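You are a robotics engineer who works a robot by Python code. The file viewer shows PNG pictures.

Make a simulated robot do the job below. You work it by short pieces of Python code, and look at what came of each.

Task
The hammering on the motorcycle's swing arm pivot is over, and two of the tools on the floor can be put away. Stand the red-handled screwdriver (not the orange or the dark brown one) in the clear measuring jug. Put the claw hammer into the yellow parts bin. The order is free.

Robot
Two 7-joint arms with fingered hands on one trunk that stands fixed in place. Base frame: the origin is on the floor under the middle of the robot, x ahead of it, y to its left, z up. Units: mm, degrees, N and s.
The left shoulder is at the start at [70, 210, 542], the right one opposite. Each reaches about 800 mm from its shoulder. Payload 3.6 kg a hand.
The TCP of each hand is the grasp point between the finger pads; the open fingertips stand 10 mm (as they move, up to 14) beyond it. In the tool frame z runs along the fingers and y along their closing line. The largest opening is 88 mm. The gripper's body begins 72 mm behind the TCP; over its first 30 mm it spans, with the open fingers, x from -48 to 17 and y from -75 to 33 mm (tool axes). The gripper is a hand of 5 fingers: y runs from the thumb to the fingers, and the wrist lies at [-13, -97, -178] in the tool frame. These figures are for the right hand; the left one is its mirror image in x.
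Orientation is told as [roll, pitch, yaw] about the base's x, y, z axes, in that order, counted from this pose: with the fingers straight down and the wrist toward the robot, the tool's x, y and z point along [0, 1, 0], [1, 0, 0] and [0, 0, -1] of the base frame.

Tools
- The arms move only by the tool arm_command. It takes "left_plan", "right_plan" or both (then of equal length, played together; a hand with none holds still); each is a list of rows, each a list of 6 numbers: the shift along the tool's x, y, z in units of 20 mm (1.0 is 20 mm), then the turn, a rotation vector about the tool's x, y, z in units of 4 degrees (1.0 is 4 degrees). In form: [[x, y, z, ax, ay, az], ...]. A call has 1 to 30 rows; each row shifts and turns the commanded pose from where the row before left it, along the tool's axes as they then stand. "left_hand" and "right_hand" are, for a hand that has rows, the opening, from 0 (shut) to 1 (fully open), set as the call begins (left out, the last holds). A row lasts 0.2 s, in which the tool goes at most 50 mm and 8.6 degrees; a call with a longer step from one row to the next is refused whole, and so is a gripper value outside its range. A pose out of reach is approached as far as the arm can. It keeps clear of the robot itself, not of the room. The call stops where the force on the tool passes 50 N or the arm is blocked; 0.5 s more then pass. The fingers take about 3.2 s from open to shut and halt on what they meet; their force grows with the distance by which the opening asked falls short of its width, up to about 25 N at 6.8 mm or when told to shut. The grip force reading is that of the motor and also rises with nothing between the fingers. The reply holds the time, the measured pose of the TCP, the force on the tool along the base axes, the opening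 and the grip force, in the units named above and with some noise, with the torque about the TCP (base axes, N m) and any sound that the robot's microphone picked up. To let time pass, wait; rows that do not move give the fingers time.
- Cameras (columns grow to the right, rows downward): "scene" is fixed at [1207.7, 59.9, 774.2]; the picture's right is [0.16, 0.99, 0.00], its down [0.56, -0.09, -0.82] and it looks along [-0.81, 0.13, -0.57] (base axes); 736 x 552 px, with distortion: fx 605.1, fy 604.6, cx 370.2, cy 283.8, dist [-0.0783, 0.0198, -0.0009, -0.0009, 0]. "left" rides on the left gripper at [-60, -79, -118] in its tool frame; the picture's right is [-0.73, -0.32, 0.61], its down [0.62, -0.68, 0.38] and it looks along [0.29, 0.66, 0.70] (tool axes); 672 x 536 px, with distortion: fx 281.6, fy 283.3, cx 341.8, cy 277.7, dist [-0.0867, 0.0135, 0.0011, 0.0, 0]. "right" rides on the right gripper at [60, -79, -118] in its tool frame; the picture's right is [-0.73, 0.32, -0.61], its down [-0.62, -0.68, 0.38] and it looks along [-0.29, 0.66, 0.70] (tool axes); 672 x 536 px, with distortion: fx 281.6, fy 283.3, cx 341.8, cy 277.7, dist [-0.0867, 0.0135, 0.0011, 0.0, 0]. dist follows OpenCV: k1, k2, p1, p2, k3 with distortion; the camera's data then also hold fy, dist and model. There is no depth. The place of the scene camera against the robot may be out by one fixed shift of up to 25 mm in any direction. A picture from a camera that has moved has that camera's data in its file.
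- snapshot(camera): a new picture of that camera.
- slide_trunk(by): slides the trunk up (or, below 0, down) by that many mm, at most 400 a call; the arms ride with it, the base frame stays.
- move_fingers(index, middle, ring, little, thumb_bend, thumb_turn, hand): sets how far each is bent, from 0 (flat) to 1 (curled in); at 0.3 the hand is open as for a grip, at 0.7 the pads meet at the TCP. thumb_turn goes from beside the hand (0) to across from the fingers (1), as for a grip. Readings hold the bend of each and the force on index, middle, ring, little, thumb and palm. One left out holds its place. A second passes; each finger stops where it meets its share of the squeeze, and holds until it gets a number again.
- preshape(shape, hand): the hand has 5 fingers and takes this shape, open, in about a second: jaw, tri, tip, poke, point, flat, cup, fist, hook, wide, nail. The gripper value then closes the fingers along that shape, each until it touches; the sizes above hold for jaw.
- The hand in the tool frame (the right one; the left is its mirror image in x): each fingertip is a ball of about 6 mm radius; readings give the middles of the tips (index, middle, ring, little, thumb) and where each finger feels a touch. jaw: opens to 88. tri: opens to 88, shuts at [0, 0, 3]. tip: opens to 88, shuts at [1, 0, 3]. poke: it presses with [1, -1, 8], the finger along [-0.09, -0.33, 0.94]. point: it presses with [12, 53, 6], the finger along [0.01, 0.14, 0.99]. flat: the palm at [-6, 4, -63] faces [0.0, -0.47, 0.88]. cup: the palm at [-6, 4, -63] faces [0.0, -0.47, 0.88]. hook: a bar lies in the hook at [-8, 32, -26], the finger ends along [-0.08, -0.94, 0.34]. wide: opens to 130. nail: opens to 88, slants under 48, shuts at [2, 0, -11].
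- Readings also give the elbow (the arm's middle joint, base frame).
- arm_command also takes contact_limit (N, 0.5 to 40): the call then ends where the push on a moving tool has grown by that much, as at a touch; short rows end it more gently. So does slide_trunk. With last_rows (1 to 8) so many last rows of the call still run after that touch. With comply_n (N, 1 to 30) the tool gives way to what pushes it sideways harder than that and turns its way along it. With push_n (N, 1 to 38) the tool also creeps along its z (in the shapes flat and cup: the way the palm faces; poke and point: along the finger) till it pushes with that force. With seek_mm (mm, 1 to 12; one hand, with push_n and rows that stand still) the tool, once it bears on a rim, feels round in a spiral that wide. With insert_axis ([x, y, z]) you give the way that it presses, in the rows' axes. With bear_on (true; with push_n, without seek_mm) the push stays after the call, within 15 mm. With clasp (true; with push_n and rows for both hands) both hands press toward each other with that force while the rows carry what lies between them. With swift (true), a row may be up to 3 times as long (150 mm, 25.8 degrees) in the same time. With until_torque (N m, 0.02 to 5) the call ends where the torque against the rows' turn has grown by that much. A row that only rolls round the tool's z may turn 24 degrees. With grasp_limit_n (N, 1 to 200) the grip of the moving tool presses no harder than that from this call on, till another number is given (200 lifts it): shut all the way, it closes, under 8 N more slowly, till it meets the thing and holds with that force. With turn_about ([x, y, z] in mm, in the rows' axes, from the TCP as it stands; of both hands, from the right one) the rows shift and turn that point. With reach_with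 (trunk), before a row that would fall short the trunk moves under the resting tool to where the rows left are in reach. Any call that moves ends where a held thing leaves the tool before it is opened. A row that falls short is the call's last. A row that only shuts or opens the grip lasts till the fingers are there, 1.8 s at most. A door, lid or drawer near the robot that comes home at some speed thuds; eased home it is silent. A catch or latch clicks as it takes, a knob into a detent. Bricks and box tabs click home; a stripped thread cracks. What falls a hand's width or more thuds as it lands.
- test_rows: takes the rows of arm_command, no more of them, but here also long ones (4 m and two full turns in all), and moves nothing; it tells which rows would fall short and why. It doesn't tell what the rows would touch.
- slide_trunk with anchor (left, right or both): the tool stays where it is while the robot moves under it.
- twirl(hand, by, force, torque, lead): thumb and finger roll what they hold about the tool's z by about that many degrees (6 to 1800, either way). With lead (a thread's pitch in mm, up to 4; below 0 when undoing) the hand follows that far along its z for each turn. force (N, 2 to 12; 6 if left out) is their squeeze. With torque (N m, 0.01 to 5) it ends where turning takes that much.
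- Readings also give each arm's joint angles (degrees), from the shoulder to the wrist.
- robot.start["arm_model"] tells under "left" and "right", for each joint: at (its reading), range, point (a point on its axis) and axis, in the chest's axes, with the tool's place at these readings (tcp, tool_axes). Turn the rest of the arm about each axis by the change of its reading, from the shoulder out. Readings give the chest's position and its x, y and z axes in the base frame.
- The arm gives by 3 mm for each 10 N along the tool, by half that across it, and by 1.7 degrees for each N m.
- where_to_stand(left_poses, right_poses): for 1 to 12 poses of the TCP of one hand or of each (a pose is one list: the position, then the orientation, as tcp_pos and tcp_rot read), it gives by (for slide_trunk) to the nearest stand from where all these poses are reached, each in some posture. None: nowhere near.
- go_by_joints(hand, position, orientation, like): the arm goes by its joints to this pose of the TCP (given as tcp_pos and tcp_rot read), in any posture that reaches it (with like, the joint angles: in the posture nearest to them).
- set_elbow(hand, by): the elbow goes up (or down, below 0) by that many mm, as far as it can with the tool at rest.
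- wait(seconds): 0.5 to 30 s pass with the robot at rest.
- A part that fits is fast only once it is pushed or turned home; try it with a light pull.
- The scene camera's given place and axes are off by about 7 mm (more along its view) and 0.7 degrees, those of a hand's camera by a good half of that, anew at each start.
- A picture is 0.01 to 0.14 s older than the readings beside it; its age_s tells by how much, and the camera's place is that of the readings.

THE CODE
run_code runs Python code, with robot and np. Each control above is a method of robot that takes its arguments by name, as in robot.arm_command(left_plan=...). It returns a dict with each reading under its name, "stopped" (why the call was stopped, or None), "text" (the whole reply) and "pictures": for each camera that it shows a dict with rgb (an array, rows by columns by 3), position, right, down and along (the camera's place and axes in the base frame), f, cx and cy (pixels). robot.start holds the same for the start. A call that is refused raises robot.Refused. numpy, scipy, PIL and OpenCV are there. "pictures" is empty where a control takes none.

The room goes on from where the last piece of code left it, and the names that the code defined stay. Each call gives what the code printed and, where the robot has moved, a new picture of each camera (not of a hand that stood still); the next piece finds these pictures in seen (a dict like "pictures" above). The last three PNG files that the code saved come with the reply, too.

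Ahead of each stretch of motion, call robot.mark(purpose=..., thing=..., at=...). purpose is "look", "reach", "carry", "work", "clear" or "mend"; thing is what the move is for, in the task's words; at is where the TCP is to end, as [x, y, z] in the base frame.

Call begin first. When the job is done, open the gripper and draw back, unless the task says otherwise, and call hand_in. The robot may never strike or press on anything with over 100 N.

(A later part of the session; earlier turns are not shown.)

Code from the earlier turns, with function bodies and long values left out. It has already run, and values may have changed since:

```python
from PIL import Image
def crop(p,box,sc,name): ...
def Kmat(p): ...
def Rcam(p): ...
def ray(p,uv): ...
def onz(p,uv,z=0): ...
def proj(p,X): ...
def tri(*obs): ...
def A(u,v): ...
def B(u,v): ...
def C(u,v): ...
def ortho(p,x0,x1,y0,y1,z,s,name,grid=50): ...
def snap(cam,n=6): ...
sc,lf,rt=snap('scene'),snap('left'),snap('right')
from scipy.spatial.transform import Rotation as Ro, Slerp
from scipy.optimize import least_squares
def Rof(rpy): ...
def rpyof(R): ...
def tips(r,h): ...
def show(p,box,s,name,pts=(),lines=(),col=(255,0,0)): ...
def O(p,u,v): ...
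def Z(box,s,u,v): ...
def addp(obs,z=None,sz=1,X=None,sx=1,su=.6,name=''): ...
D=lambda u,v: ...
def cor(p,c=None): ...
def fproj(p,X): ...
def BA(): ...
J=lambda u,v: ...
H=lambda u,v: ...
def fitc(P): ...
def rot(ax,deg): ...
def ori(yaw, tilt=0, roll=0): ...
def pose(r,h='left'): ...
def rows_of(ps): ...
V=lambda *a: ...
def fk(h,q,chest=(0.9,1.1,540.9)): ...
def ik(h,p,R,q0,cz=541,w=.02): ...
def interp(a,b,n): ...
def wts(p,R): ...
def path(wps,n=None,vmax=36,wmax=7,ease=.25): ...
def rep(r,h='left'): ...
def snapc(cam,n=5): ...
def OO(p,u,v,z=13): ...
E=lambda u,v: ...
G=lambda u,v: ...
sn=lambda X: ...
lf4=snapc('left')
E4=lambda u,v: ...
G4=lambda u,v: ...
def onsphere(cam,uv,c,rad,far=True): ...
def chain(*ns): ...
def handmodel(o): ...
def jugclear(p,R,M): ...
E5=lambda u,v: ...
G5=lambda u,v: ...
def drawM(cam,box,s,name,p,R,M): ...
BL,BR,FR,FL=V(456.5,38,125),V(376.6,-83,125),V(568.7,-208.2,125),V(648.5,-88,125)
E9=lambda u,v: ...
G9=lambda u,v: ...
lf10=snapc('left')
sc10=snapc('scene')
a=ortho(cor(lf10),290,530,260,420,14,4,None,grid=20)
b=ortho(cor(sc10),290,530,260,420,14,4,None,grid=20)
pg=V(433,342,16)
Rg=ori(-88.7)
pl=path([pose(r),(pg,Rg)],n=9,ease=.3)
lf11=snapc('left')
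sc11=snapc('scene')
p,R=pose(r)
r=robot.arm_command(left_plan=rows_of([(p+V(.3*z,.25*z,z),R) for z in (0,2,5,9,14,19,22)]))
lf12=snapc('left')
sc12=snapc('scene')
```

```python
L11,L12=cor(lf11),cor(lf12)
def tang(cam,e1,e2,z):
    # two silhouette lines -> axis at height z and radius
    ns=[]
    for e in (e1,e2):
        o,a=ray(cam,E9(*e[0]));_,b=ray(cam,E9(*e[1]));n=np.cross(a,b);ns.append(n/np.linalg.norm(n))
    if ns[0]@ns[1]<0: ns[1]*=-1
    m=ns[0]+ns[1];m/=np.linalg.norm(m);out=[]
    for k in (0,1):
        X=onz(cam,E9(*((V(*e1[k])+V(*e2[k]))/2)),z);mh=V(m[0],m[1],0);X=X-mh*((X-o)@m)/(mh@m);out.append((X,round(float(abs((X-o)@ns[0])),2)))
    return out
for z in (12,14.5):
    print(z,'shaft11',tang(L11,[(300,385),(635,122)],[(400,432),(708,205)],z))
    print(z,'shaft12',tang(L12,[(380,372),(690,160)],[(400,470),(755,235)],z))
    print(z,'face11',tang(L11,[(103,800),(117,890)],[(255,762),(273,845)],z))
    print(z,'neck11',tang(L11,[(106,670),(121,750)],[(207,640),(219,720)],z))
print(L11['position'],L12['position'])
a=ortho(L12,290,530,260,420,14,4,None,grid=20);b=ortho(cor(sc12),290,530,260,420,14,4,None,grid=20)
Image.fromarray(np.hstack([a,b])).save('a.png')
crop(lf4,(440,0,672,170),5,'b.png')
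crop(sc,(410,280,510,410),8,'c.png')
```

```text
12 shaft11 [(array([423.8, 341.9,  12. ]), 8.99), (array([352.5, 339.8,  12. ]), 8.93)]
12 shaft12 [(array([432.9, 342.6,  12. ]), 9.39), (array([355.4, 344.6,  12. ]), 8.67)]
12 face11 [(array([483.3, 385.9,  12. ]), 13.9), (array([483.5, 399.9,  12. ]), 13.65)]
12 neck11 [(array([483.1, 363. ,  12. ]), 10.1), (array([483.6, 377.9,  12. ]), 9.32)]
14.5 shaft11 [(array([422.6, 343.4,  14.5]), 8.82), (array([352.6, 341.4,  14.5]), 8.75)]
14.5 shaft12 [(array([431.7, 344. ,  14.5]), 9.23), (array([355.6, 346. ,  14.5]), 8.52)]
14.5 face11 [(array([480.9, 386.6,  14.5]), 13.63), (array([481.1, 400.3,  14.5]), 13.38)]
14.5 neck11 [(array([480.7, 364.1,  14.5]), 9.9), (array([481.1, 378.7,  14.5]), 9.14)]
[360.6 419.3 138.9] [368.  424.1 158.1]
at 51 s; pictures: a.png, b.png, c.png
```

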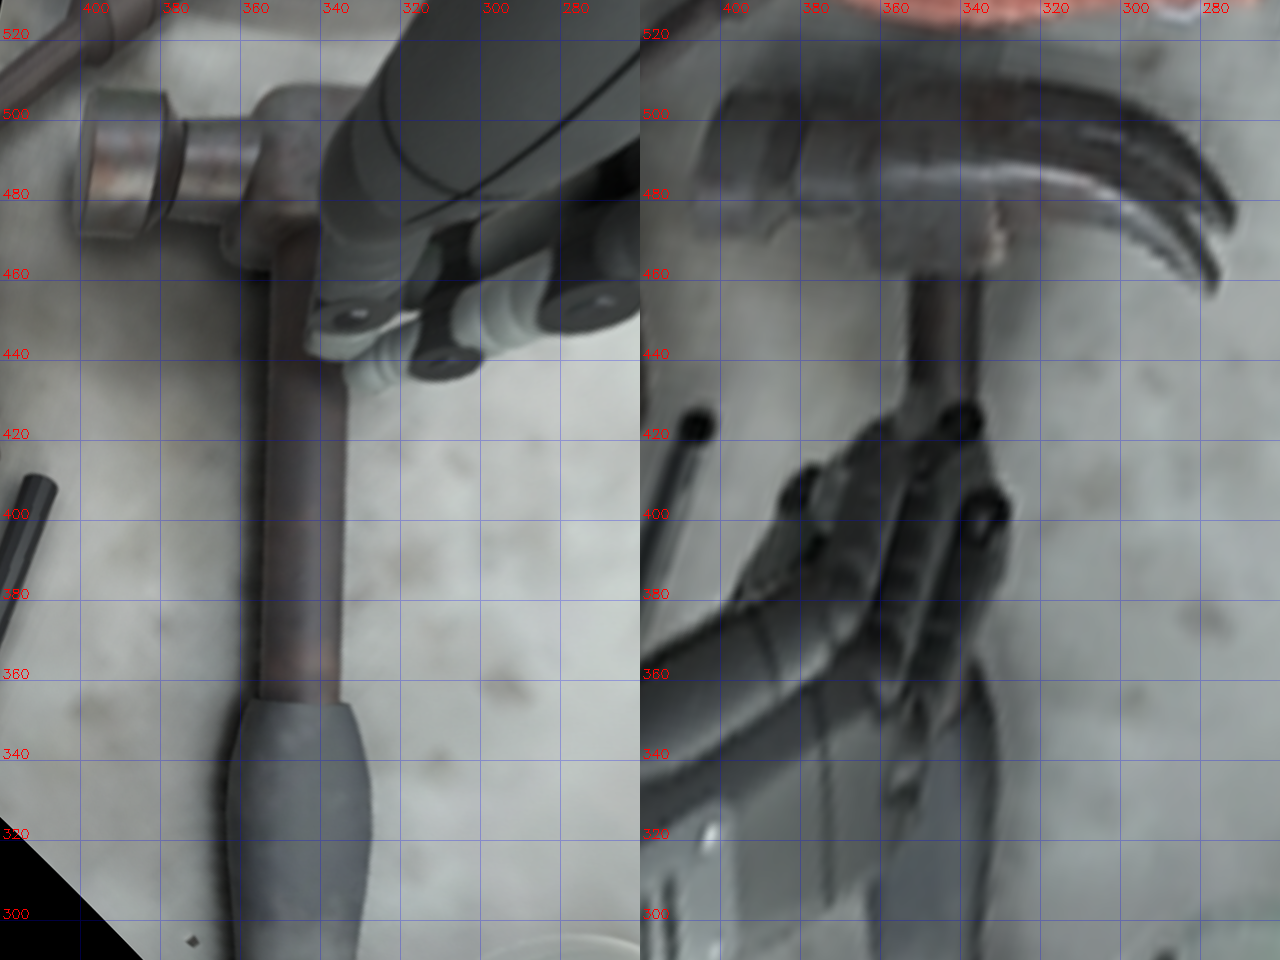

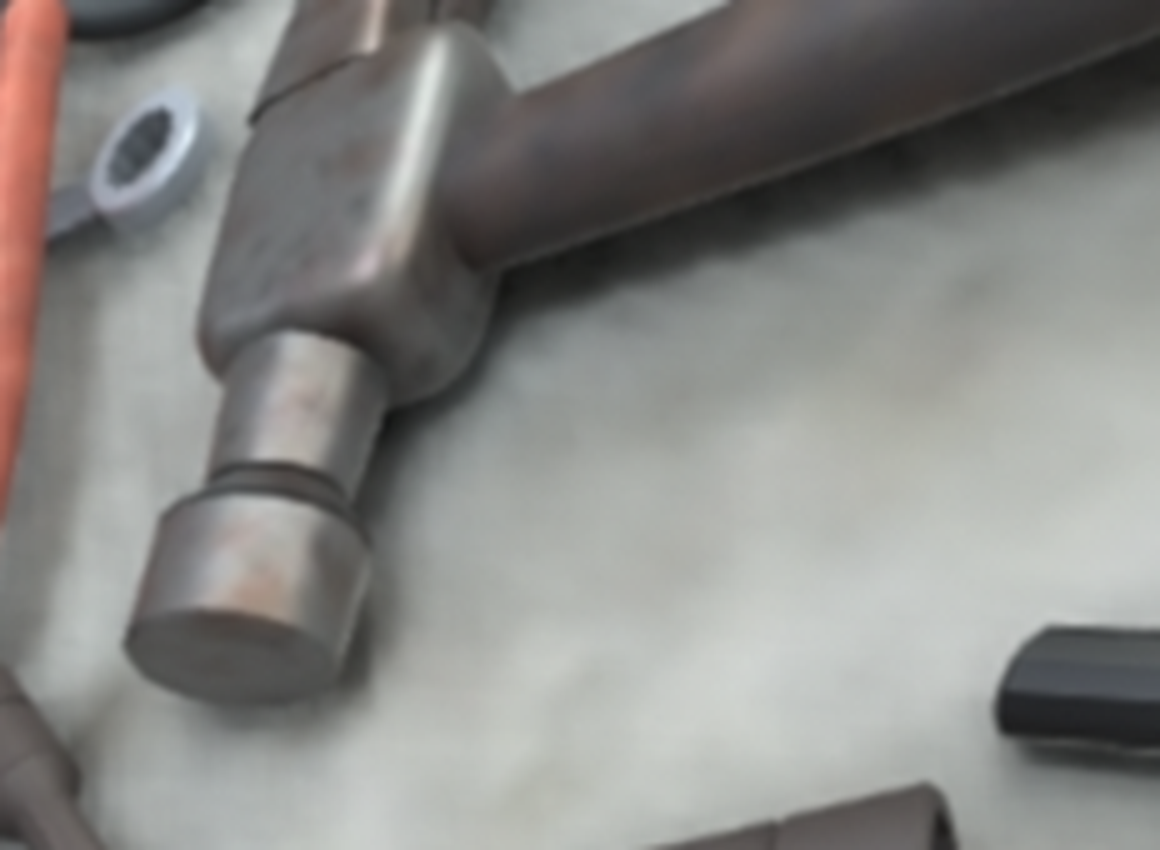

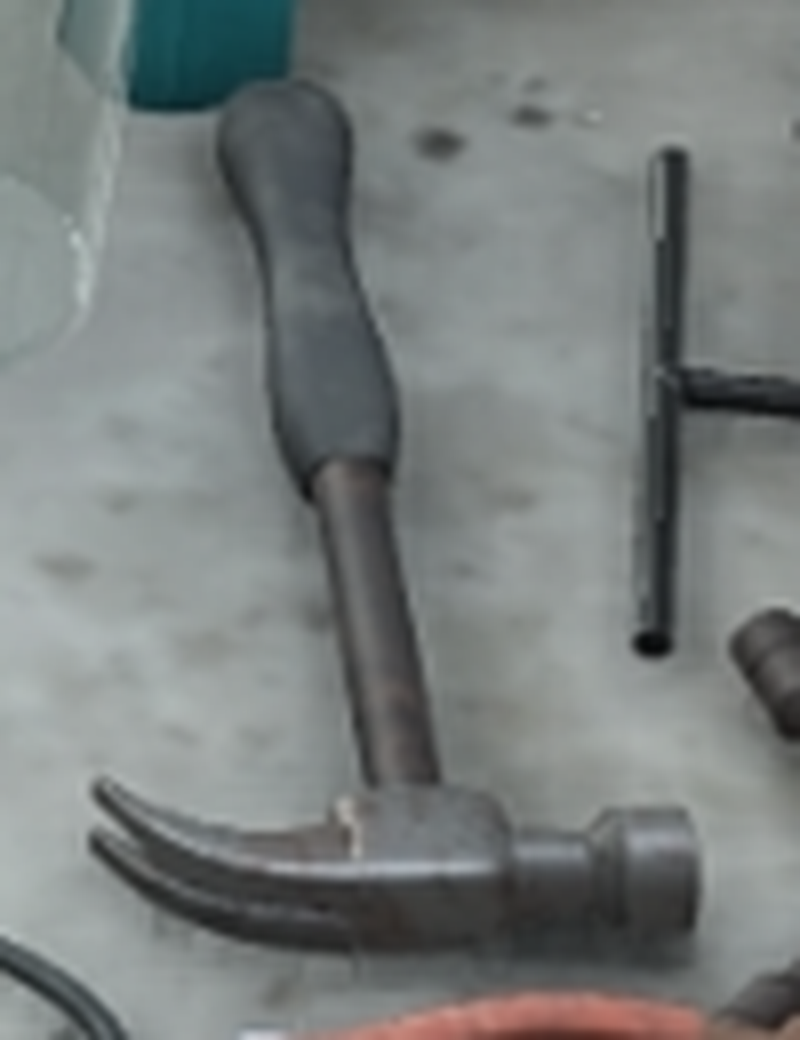

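```python
def onx(cam,uv,p,R,x):
    o,dd=ray(cam,uv);o=R.T@(o-p);dd=R.T@dd;return o+dd*(x-o[0])/dd[0]
S10=cor(sc10);p10,R10=V(431.8,342.2,45.6),ori(-88.3);G10=lambda u,v:Z((355,220),5,u,v)
for k,u,x in [('mid tip',(399,716),9),('thumb',(660,657),2),('mid PIP',(396,645),15),('ring PIP',(499,682),30),('little PIP',(536,686),43),('little DIP',(578,668),40),('little tip',(592,628),33)]:
    print(k,onx(S10,G10(*u),p10,R10,x))
S12=cor(sc12);p,R=pose(r);G12=lambda u,v:Z((380,250),6,u,v)
for k,u,x in [('mid PIP',(422,640),15),('mid DIP',(461,689),14),('ring PIP',(467,668),30),('little PIP',(515,672),43),('little DIP',(574,640),40)]:
    print(k,onx(S12,G12(*u),p,R,x))
show(S12,(430,310,500,380),13,'a.png',tips(r,'left'))
show(S10,(420,310,500,380),12,'b.png');
print('block near top edge',onz(L12,E9(215,568),26),onz(S12,G12(520,772),26),'far',onz(S12,G12(530,845),26),'face',tri((L12,E9(262,822)),(S12,G12(738,818))))
```

```text
mid tip [ 9.  50.5  4.1]
thumb [  2.  -48.   -0.7]
mid PIP [ 15.   55.9 -34.9]
ring PIP [ 30.   23.1 -25.5]
little PIP [ 43.   14.9 -33.7]
little DIP [ 40.   -0.6 -36.5]
little tip [ 33.   -6.8 -47.3]
mid PIP [ 15.   34.2 -26.9]
mid DIP [14.  20.2 -4.6]
ring PIP [ 30.   25.5 -27.9]
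little PIP [ 43.   16.3 -36.4]
little DIP [ 40.   -1.4 -42.7]
block near top edge [475.2 355.5  26. ] [473.6 342.2  26. ] far [502.7 336.4  26. ] face (array([490.1, 401.5,  13.9]), [2.8, 2.8])
at 51 s; pictures: a.png, b.png
```

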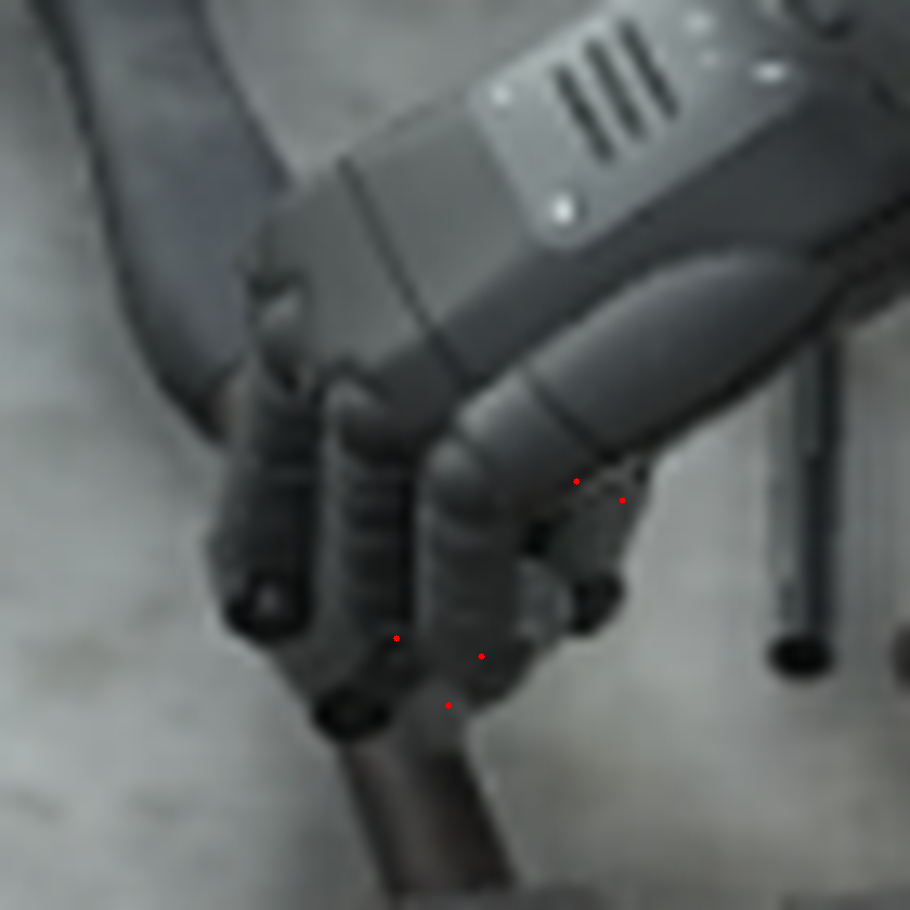

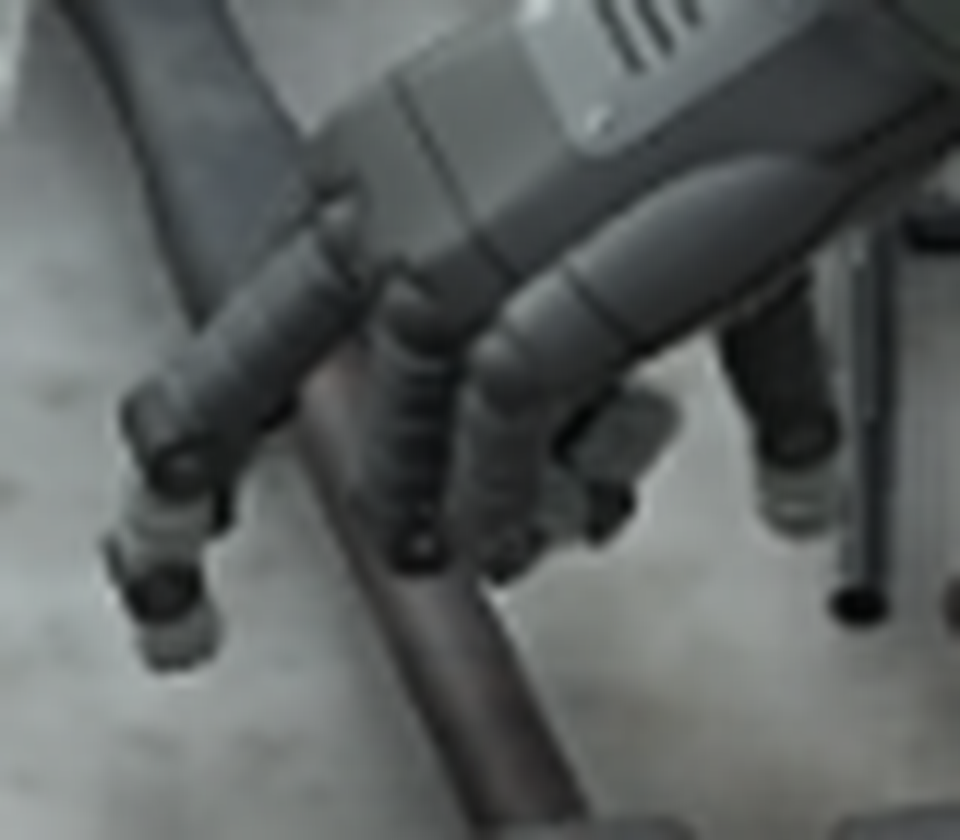

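```python
robot.mark(purpose='mend',thing='claw hammer',at=[444,343,13])
p,R=pose(r);Rg=ori(-91);pg=V(444,342.5,10)
pl=[(p,R)]+interp((p,R),(V(444,342.5,35),Rg),5)+[(V(444,342.5,z),Rg) for z in (31,26.5,22,18.5,16,14.5,13,12,11,10)]
r=robot.arm_command(left_plan=rows_of(pl),left_hand=.36,contact_limit=2.5);rep(r)
print(tips(r,'left'))
lf13=snapc('left');sc13=snapc('scene')
crop(lf13,(240,200,520,536),3,'a.png');crop(sc13,(400,290,520,410),8,'b.png')
```

```text
t 53.8 stopped None
  tcp_pos [443.2, 342.4, 10.3]
  tcp_rot [-0.1, 0.0, -91.2]
  force [-0.1, 0.2, 0.6]
  ft_torque [-0.03, 0.01, -0.02]
  gripper_width 31.9
  gripper_force 0.0
  finger forces [0.0, 0.5, 0.0, 0.0, 0.1, 0.0]
  fingertips [[-7.0, 22.4, 3.7], [8.3, 22.1, 3.5], [20.2, -5.2, -46.7], [31.1, -7.2, -51.6], [0.1, -23.4, 2.2]]
  joint angles [34.3, 51.3, -56.9, 61.0, 108.6, -66.4, -104.2]
  elbow [202.8, 435.7, 329.7]
  * left_touch [None, [11.0, 21.2, 9.5], None, None, None]
  * left joints allow a turn about the tool's z of [90.0, -50.0]
  chest [0.4, -0.5, 496.6]
[[435.7 320.2   6.6]
 [451.  320.1   6.8]
 [463.6 347.2  57. ]
 [474.5 348.9  61.8]
 [443.8 365.8   8.1]]
at 54 s; pictures: scene, left, a.png, b.png
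```

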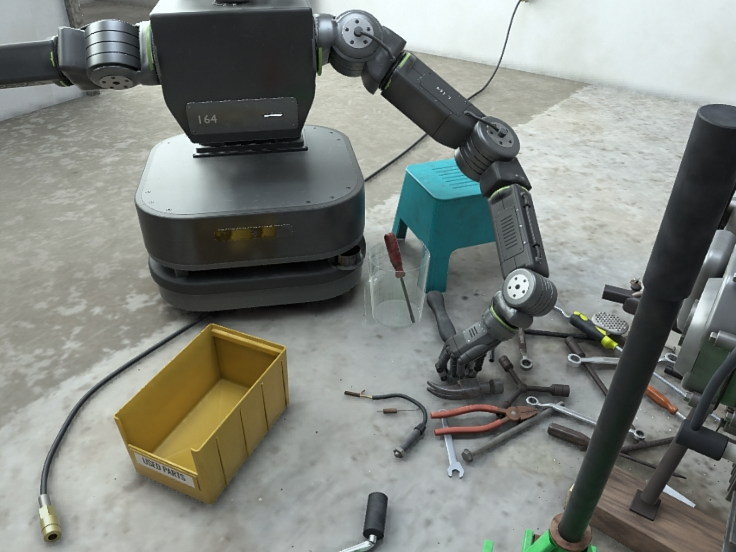

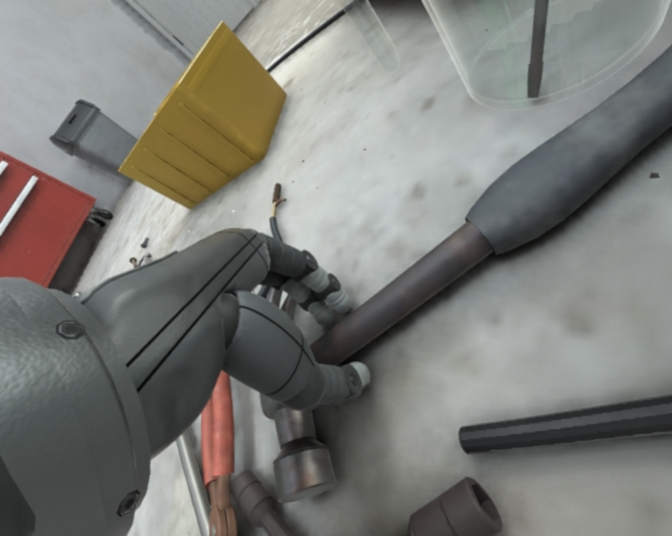

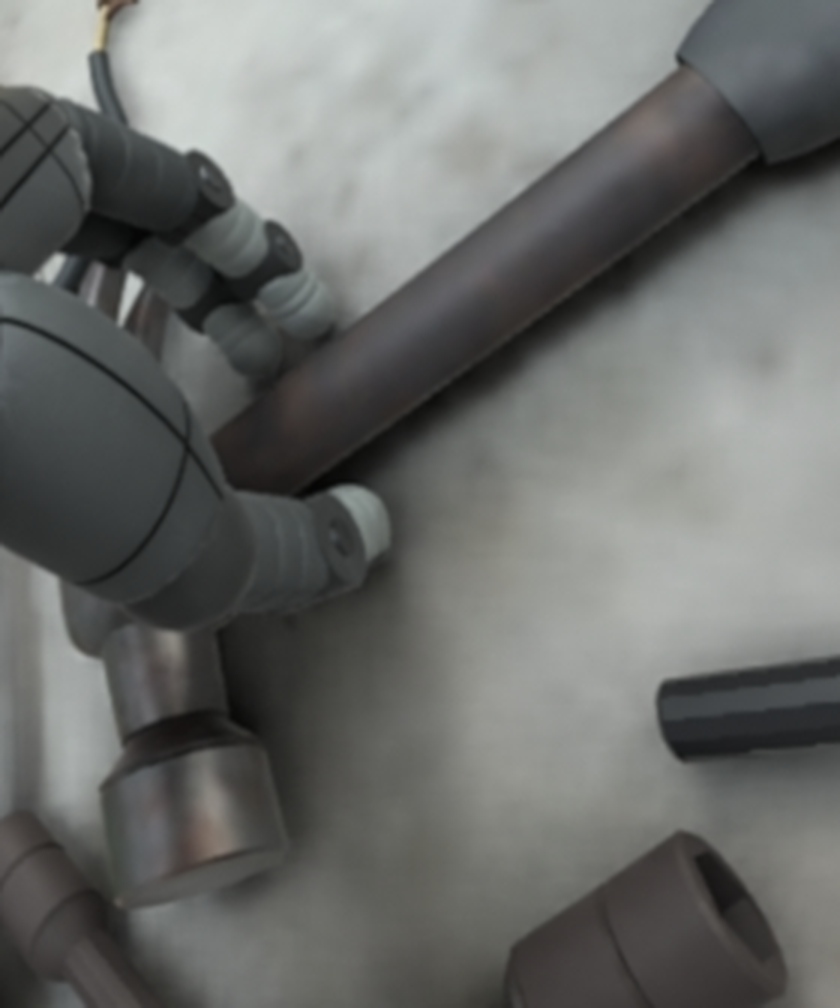

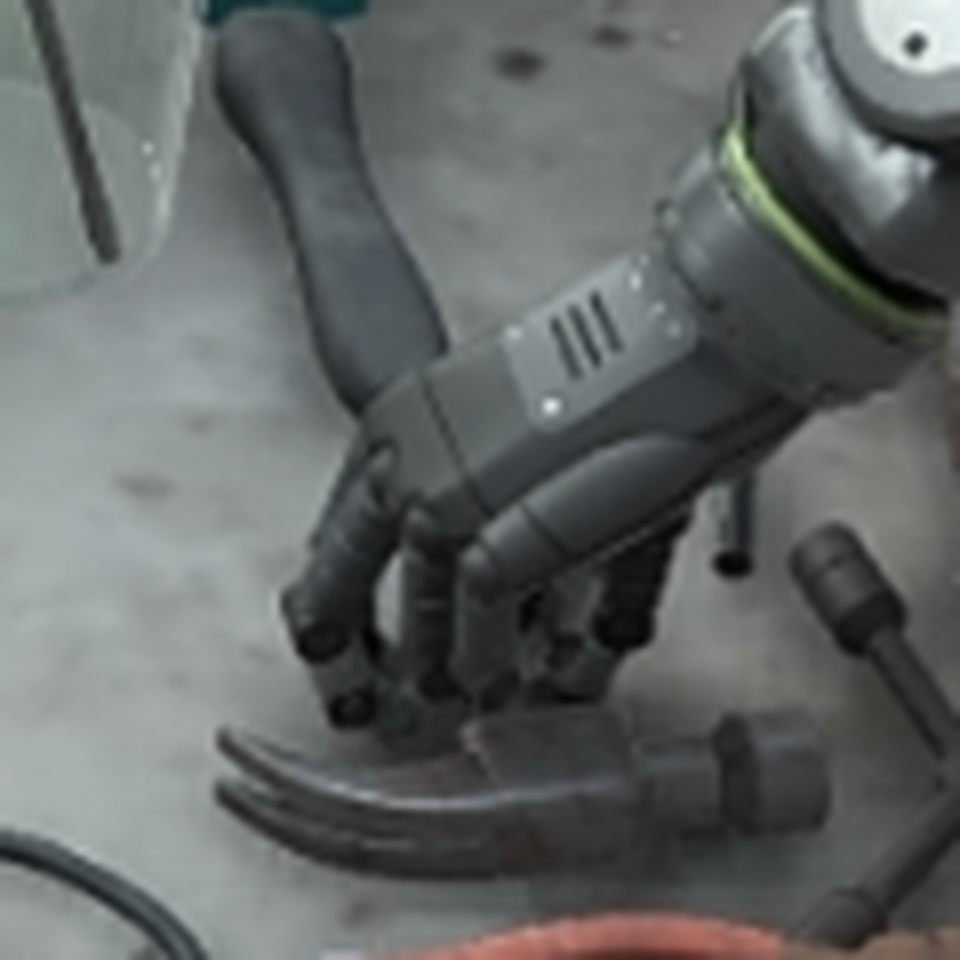

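```python
r=robot.arm_command(left_plan=[[0,0,-2.5/20,0,0,0]]+[[0]*6]*6,left_hand=0);rep(r)
print(tips(r,'left'))
lf13=snapc('left');sc13=snapc('scene')
crop(lf13,(240,200,520,536),3,'a.png');crop(sc13,(400,290,520,410),8,'b.png')
```

```text
t 56.6 stopped None
  tcp_pos [443.1, 342.0, 13.0]
  tcp_rot [0.1, -0.1, -91.0]
  force [-0.1, -0.2, -0.6]
  ft_torque [-0.01, -0.11, -0.03]
  gripper_width 2.0
  gripper_force 26.0
  finger forces [8.6, 3.7, 5.0, 0.0, 8.1, 0.1]
  fingertips [[-8.5, 1.9, 2.2], [8.2, -2.8, -2.3], [21.5, -3.8, -54.8], [31.2, -4.9, -59.2], [-1.7, -1.9, -0.6]]
  joint angles [34.1, 51.8, -56.7, 61.9, 108.5, -66.2, -103.8]
  elbow [199.2, 436.7, 332.2]
  * left_mean force [-0.07, -0.16, -0.01]
  * left_touch [[-8.9, 9.7, -13.9], [7.2, 9.1, -12.0], [24.9, 7.3, -28.7], None, [-0.9, -6.9, -16.8]]
  * right_mean force [-0.09, 0.01, -0.07]
  * left joints allow a turn about the tool's z of [90.0, -50.0]
  chest [0.7, -0.3, 496.5]
[[434.6 340.2  10.8]
 [451.3 344.7  15.3]
 [464.6 345.5  67.8]
 [474.3 346.5  72.2]
 [441.4 343.9  13.6]]
at 57 s; pictures: scene, left, a.png, b.png
```

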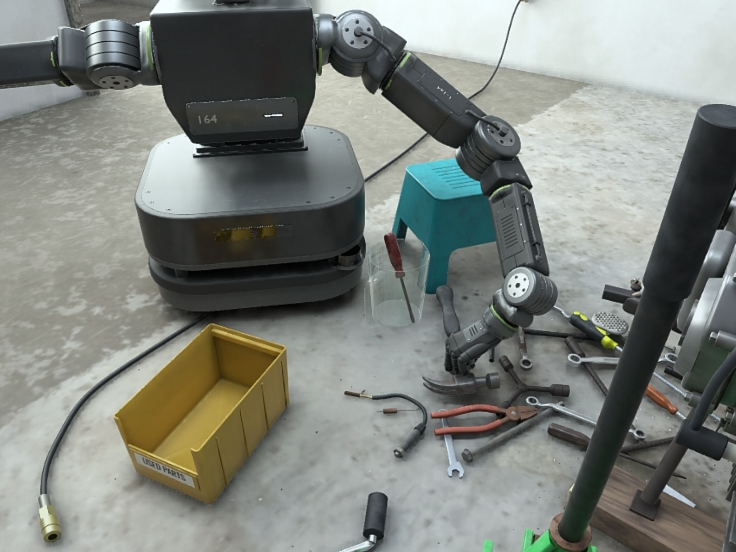

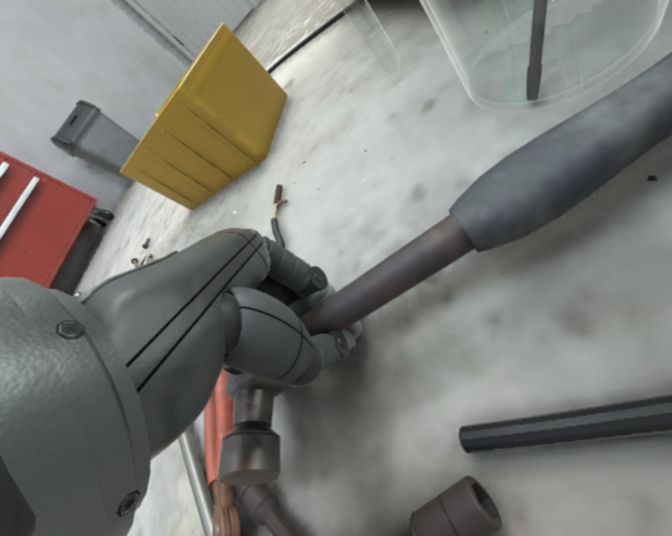

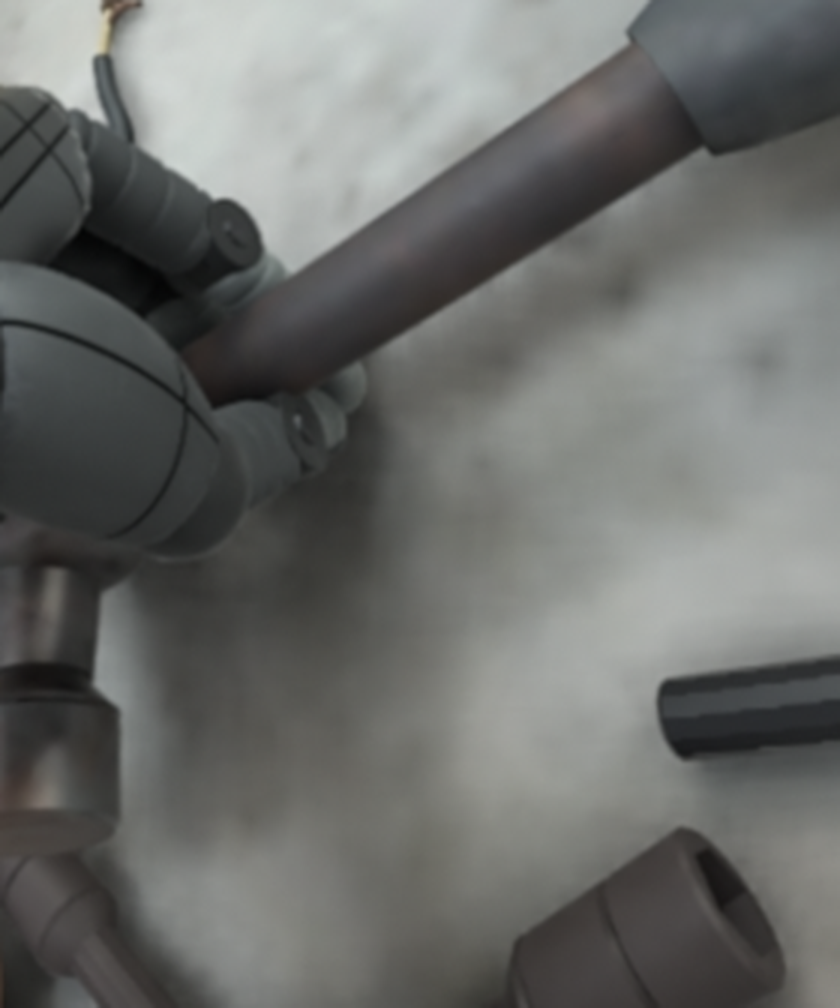

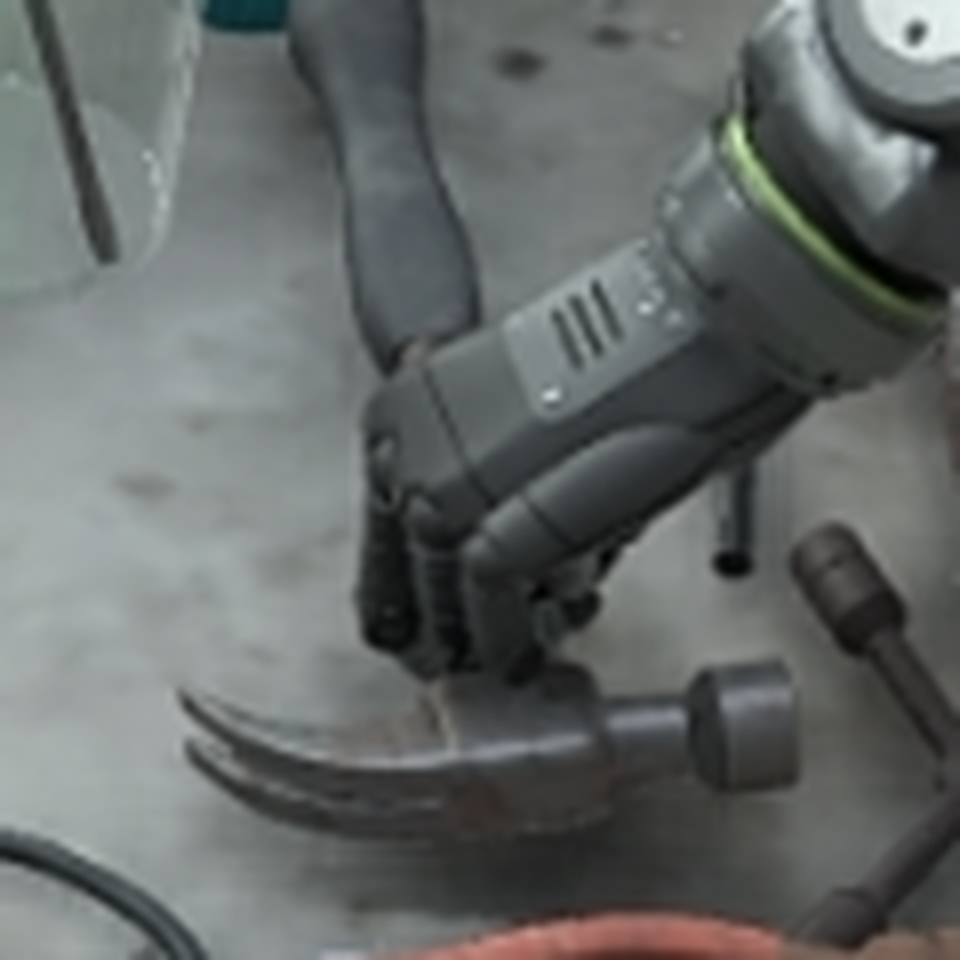

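```python
robot.mark(purpose='carry',thing='claw hammer',at=[470,-60,20])
p,R=pose(r)
r=robot.arm_command(left_plan=rows_of([(p+V(.25*z,0,z),R) for z in (0,2,6,12,20,29,36,40)]));rep(r)
lf14=snapc('left');sc14=snapc('scene')
crop(lf14,(180,0,672,536),2.2,'a.png');crop(sc14,(400,250,520,410),7,'b.png')
```

```text
t 59.5 stopped None
  tcp_pos [453.6, 342.1, 51.5]
  tcp_rot [0.1, 0.0, -91.2]
  force [-0.5, -0.6, -6.3]
  ft_torque [-0.02, -0.11, 0.0]
  gripper_width 0.6
  gripper_force 24.7
  finger forces [10.6, 5.3, 4.8, 0.0, 11.1, 0.0]
  fingertips [[-6.9, 1.7, 2.0], [8.1, -3.7, -1.6], [20.3, -3.3, -55.7], [30.8, -4.5, -58.5], [0.3, -3.4, 0.3]]
  joint angles [36.3, 55.1, -55.5, 67.8, 108.0, -68.8, -98.5]
  elbow [199.3, 448.0, 349.1]
  * left_touch [[-8.0, 7.2, -15.1], [8.2, 9.4, -12.8], [25.5, 5.9, -29.9], None, [-1.2, -6.7, -16.5]]
  * left joints allow a turn about the tool's z of [90.0, -50.0]
  chest [0.7, -0.3, 496.5]
at 60 s; pictures: scene, left, a.png, b.png
```

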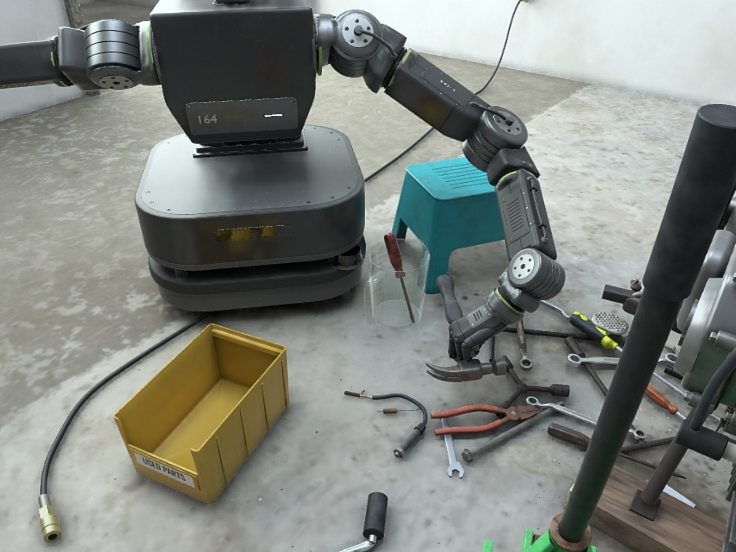

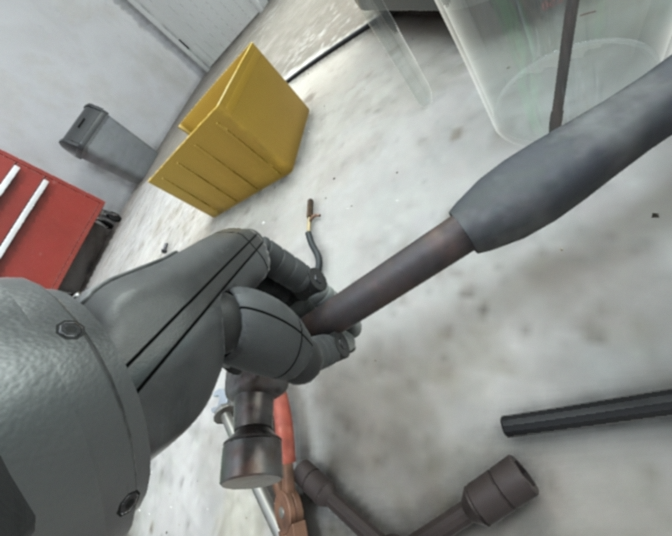

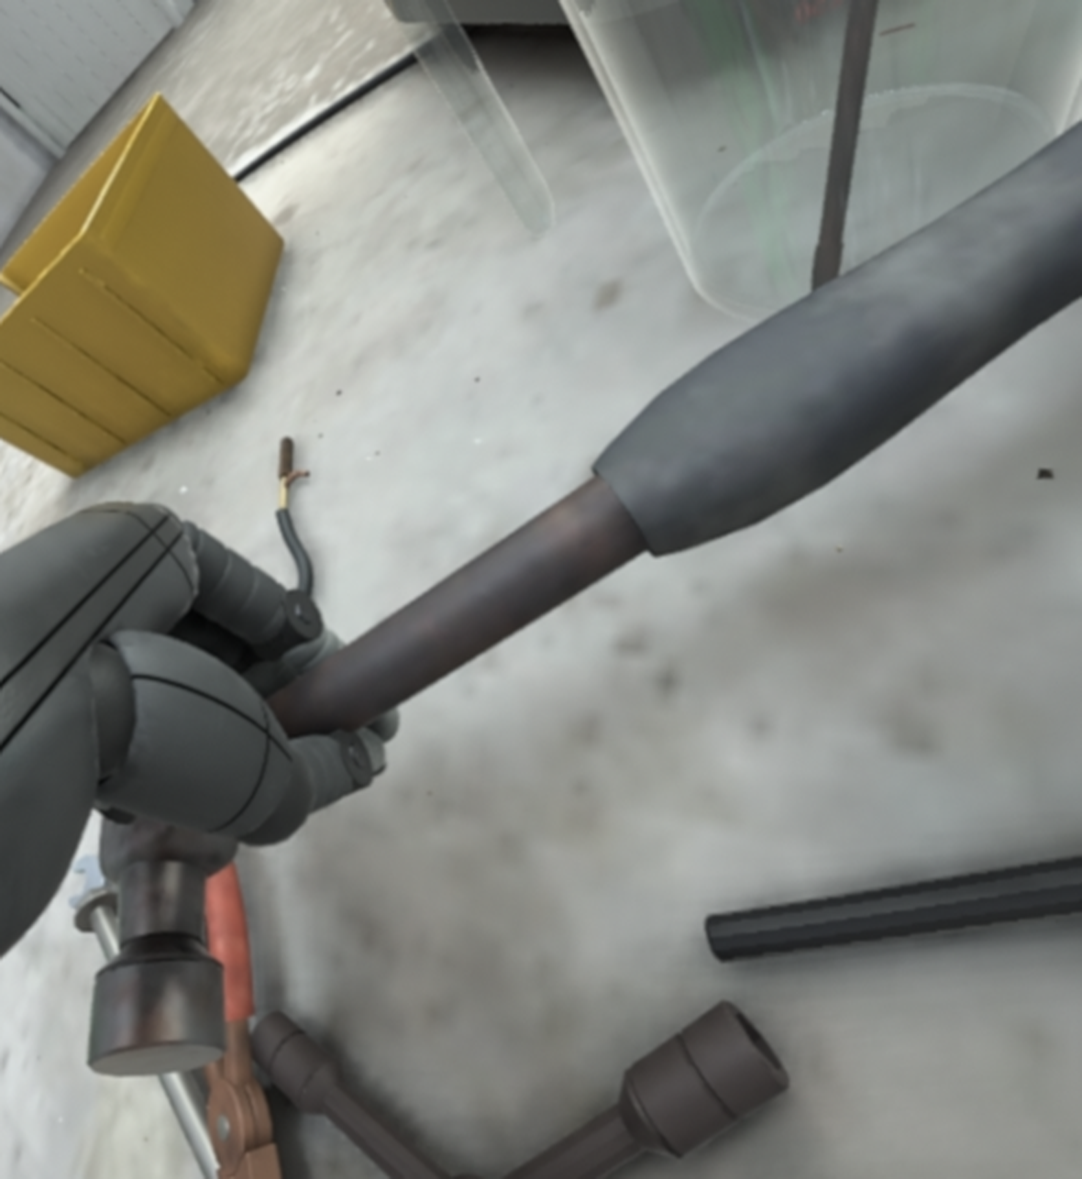

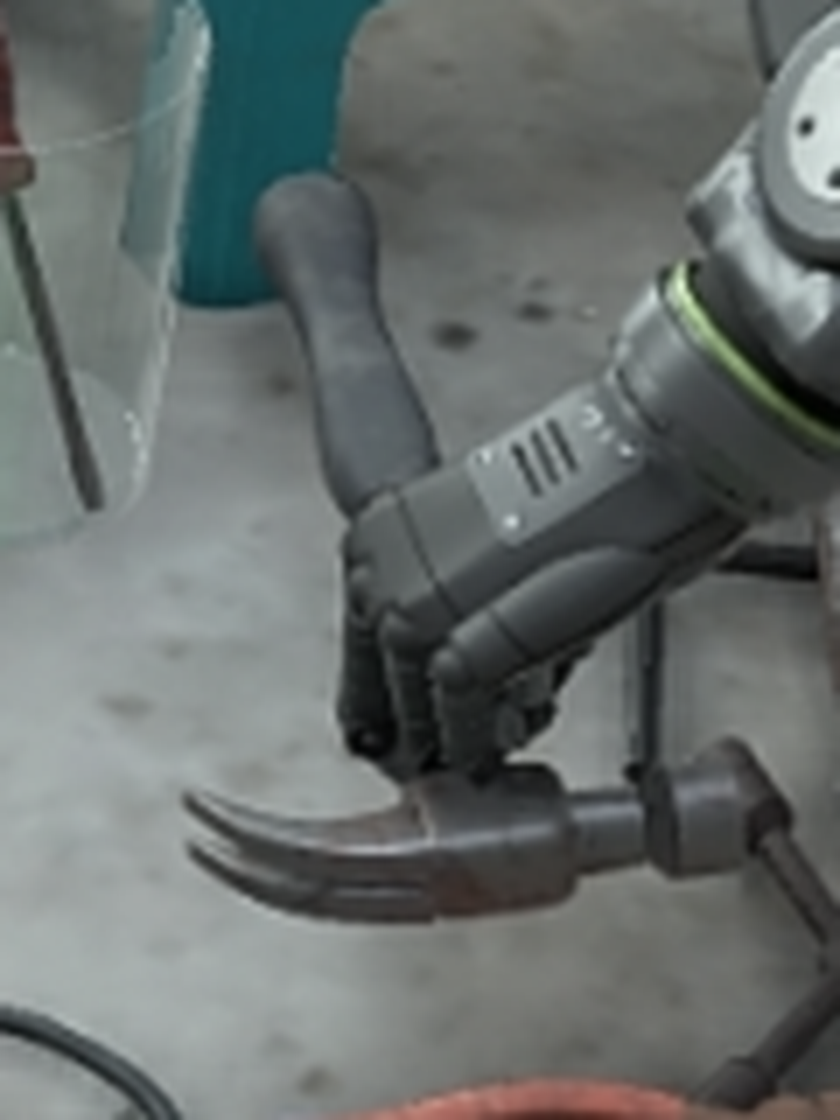

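```python
L14,S14=cor(lf14),cor(sc14);p,R=pose(r)
E14=lambda u,v:Z((180,0),2.2,u,v);G14=lambda u,v:Z((400,250),7,u,v)
HP={'face':V(1,-57.5,0),'cu':V(-23.3,69,-9.5),'cl':V(-23.3,69,9.5),'gs':V(-130,0,0),'butt':V(-272,0,0)}
def fitham(obs,p,R,x0=None):
    def f(v):
        Rh=Ro.from_rotvec(np.radians(v[3:])).as_matrix();o=[]
        for cam,k,u,s in obs: o.append((fproj(cam,p+R@(v[:3]+Rh@HP[k]))-u)/s)
        a=Rh[:,0];c=v[:3]-a*v[0]/a[0];o.append((c[1:]-[1.2,-20.3])/1.5)
        return np.concatenate(o)
    s=least_squares(f,[44,3,-20,0,0,0] if x0 is None else x0);print(s.x,s.fun);return s.x
hobs=lambda L:[(L,'face',E14(157,1057),3),(L,'gs',E14(626,511),3)]
hv=fitham(hobs(L14)+[(S14,'cu',G14(187,796),1),(S14,'cl',G14(191,845),1),(S14,'butt',G14(315,225),1.5)],p,R)
def mkham():
    M=[]
    for a in np.linspace(0,2*np.pi,12,endpoint=False):
        for v_ in (-56.5,-42): M.append([1+12.6*np.cos(a),v_,12.6*np.sin(a),1])
    for u in (-13,14):
        for v_ in (-14,14):
            for w in (-10,10): M.append([u,v_,w,3.5])
    for u,v_,rr in [(7,25,8),(4,40,6),(-3,52,5),(-12,61,3.5),(-22,67.5,2)]:
        for w in (-1,1): M.append([u,v_,w*(13-rr),rr])
    for u in np.arange(-20,-275,-12.): M.append([u,0,0,9 if u>-130 else float(np.interp(-u,[130,160,215,270],[12,14,11,16]))])
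    return np.array(M)
HAM=mkham()
def hamT(hv):
    Rh=Ro.from_rotvec(np.radians(hv[3:])).as_matrix();return np.c_[hv[:3]+HAM[:,:3]@Rh.T,HAM[:,3]],Rh
def ring(c,rad,ax=V(0,.6,.8),n=16):
    e1=V(1,0,0);e2=np.cross(ax,e1);return [np.r_[V(*c)+(rad-2)*(np.cos(a)*e1+np.sin(a)*e2),2] for a in np.linspace(0,2*np.pi,n,endpoint=False)]
def hand2(o):
    M=chain((-10,24,-62,9),(-11,34+o*.5,-28,8),(-10,20+o*.85,-6,7),(-8,2+o,2,6.5))+chain((8,24,-62,9),(8,35+o*.5,-28,8),(8,20+o*.85,-6,7),(8,o,2,6.5))+chain((24,22,-62,9),(23,25,-27,8),(21,0,-35,7))+chain((39,15,-66,9),(37,16,-35,8),(33,-1,-42,7))+chain((0,-22,-78,20),(0,-32-o*.3,-42,13),(0,-20-o*.7,-13,8),(0,-3-o,1,7))+chain((32,8,-72,16),(30,-30,-97,17))
    for s_,rad in [(93,31),(85,31),(75,32),(62,37),(50,37),(35,45),(20,52),(0,55)]: M+=ring(V(13,-97,-178)+s_*V(0,.6,.8),rad)
    M+=chain((-62,-84,-124,19),(-62,-84,-124,19))[:1]+chain((-55,-78,-118,6),(-10,-55,-108,6))
    return np.array(M)
drawM(S14,(400,230,570,400),6,'a.png',p,R,np.vstack([hamT(hv)[0],hand2(0)]))
# bin frame
bx=((FR+FL)-(BL+BR))/2;BLn=np.linalg.norm(bx);bx/=BLn;by=V(-bx[1],bx[0],0);BO=(BL+BR)/2*[1,1,0]+V(-1,-.5,0);BM=np.array([bx,by,[0,0,1]]);print(BO,np.degrees(np.arctan2(bx[1],bx[0])),BLn)
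BOX=[((-1,-74,0),(3,74,126)),((0,-70,104),(14,70,116)),((0,69.5,0),(230,74,126)),((0,-74,0),(230,-69.5,126)),((225,-74,0),(231,74,68)),((226,61,0),(231,74,126)),((226,-74,0),(231,-61,126))]
def binclear(p,R,M):
    X=(p+M[:,:3]@R.T-BO)@BM.T;out=[]
    for lo,hi in BOX:
        q=np.maximum(V(*lo)-X,X-V(*hi));out.append((np.linalg.norm(np.maximum(q,0),axis=1)+np.minimum(q.max(1),0)-M[:,3]).min())
    return np.array(out+[(X[:,2]-3-M[:,3]).min()])
YB=np.degrees(np.arctan2(bx[1],bx[0]))+90
HT,Rh=hamT(hv);H0,H1=hand2(0),hand2(18)
for dyaw in (0,-5):
  for tl_ in (-16,-20):
    for rl in (10,15,20):
        Rb=ori(YB+dyaw,tl_,rl);best=None
        for lat in range(-14,14):
            pb=BO+bx*38+by*lat+V(0,0,30)-Rb@hv[:3];pb[2]-=binclear(pb,Rb,HT)[-1]
            ch,cm=binclear(pb,Rb,HT),binclear(pb,Rb,H1);c=min(ch[2],ch[3],cm[2],cm[3])
            if best is None or c>best[0]: best=(round(float(c),1),lat,pb,ch.round(),cm.round())
        print(dyaw,tl_,rl,*best)
```

```text
[ 45.2   6.  -20.9   9.8   2.4   4.8] [-0.4  0.6  0.3  0.5 -0.6 -0.9  0.2  0.5 -0.6 -0.7  0.6  0.6]
[415.6 -23.    0. ] -33.184539832848074 229.47453562432588
0 -16 10 1.5 1 [483.6 -77.7  24.4] [11. 45.  2. 12. -0. 65. 32.  0.] [  9.  -1.  22.   2. 121. 127. 107.   8.]
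0 -16 15 7.9 -4 [479.7 -83.1  29.6] [10. 37.  8.  8.  5. 70. 27.  0.] [ 10.  -1.  27.  10. 121. 128. 113.  12.]
0 -16 20 9.5 -4 [478.6 -84.3  34.7] [ 9. 29. 10. 10. 11. 70. 27.  0.] [ 10.   0.  27.  19. 120. 127. 118.  15.]
0 -20 10 1.5 1 [483.8 -77.8  26.5] [10. 47.  2. 12. 12. 65. 32.  0.] [  2.  -6.  22.   2. 121. 127. 118.   9.]
0 -20 15 7.9 -4 [479.9 -83.2  31.2] [ 9. 39.  8.  8. 17. 71. 27.  0.] [  2.  -7.  27.   9. 121. 128. 123.  13.]
0 -20 20 9.5 -4 [478.8 -84.4  36.1] [ 7. 31. 10. 10. 22. 71. 27.  0.] [  4.  -6.  27.  19. 120. 128. 129.  16.]
-5 -16 10 2.8 2 [481.  -79.8  24.4] [ 7. 44.  3. 14.  1. 79. 16.  0.] [  6.  -3.  24.   3. 119. 126. 113.   8.]
-5 -16 15 9.9 -3 [477.  -85.1  29.6] [ 6. 36. 10. 10.  6. 84. 11.  0.] [  8.  -2.  29.  11. 119. 126. 118.  12.]
-5 -16 20 11.4 -3 [475.8 -86.2  34.7] [ 5. 28. 12. 11. 11. 84. 11.  0.] [  9.  -0.  30.  16. 119. 125. 122.  15.]
-5 -20 10 3.0 2 [481.2 -80.   26.5] [ 6. 46.  3. 14. 13. 79. 16.  0.] [ -1.  -8.  24.   3. 119. 126. 124.   9.]
-5 -20 15 10.0 -3 [477.2 -85.3  31.2] [ 5. 39. 10. 10. 18. 85. 10.  0.] [  1.  -8.  29.  11. 119. 127. 128.  13.]
-5 -20 20 11.5 -3 [475.9 -86.3  36.1] [ 3. 31. 12. 12. 23. 85. 10.  0.] [  3.  -7.  30.  16. 118. 126. 133.  16.]
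at 60 s; pictures: a.png
```

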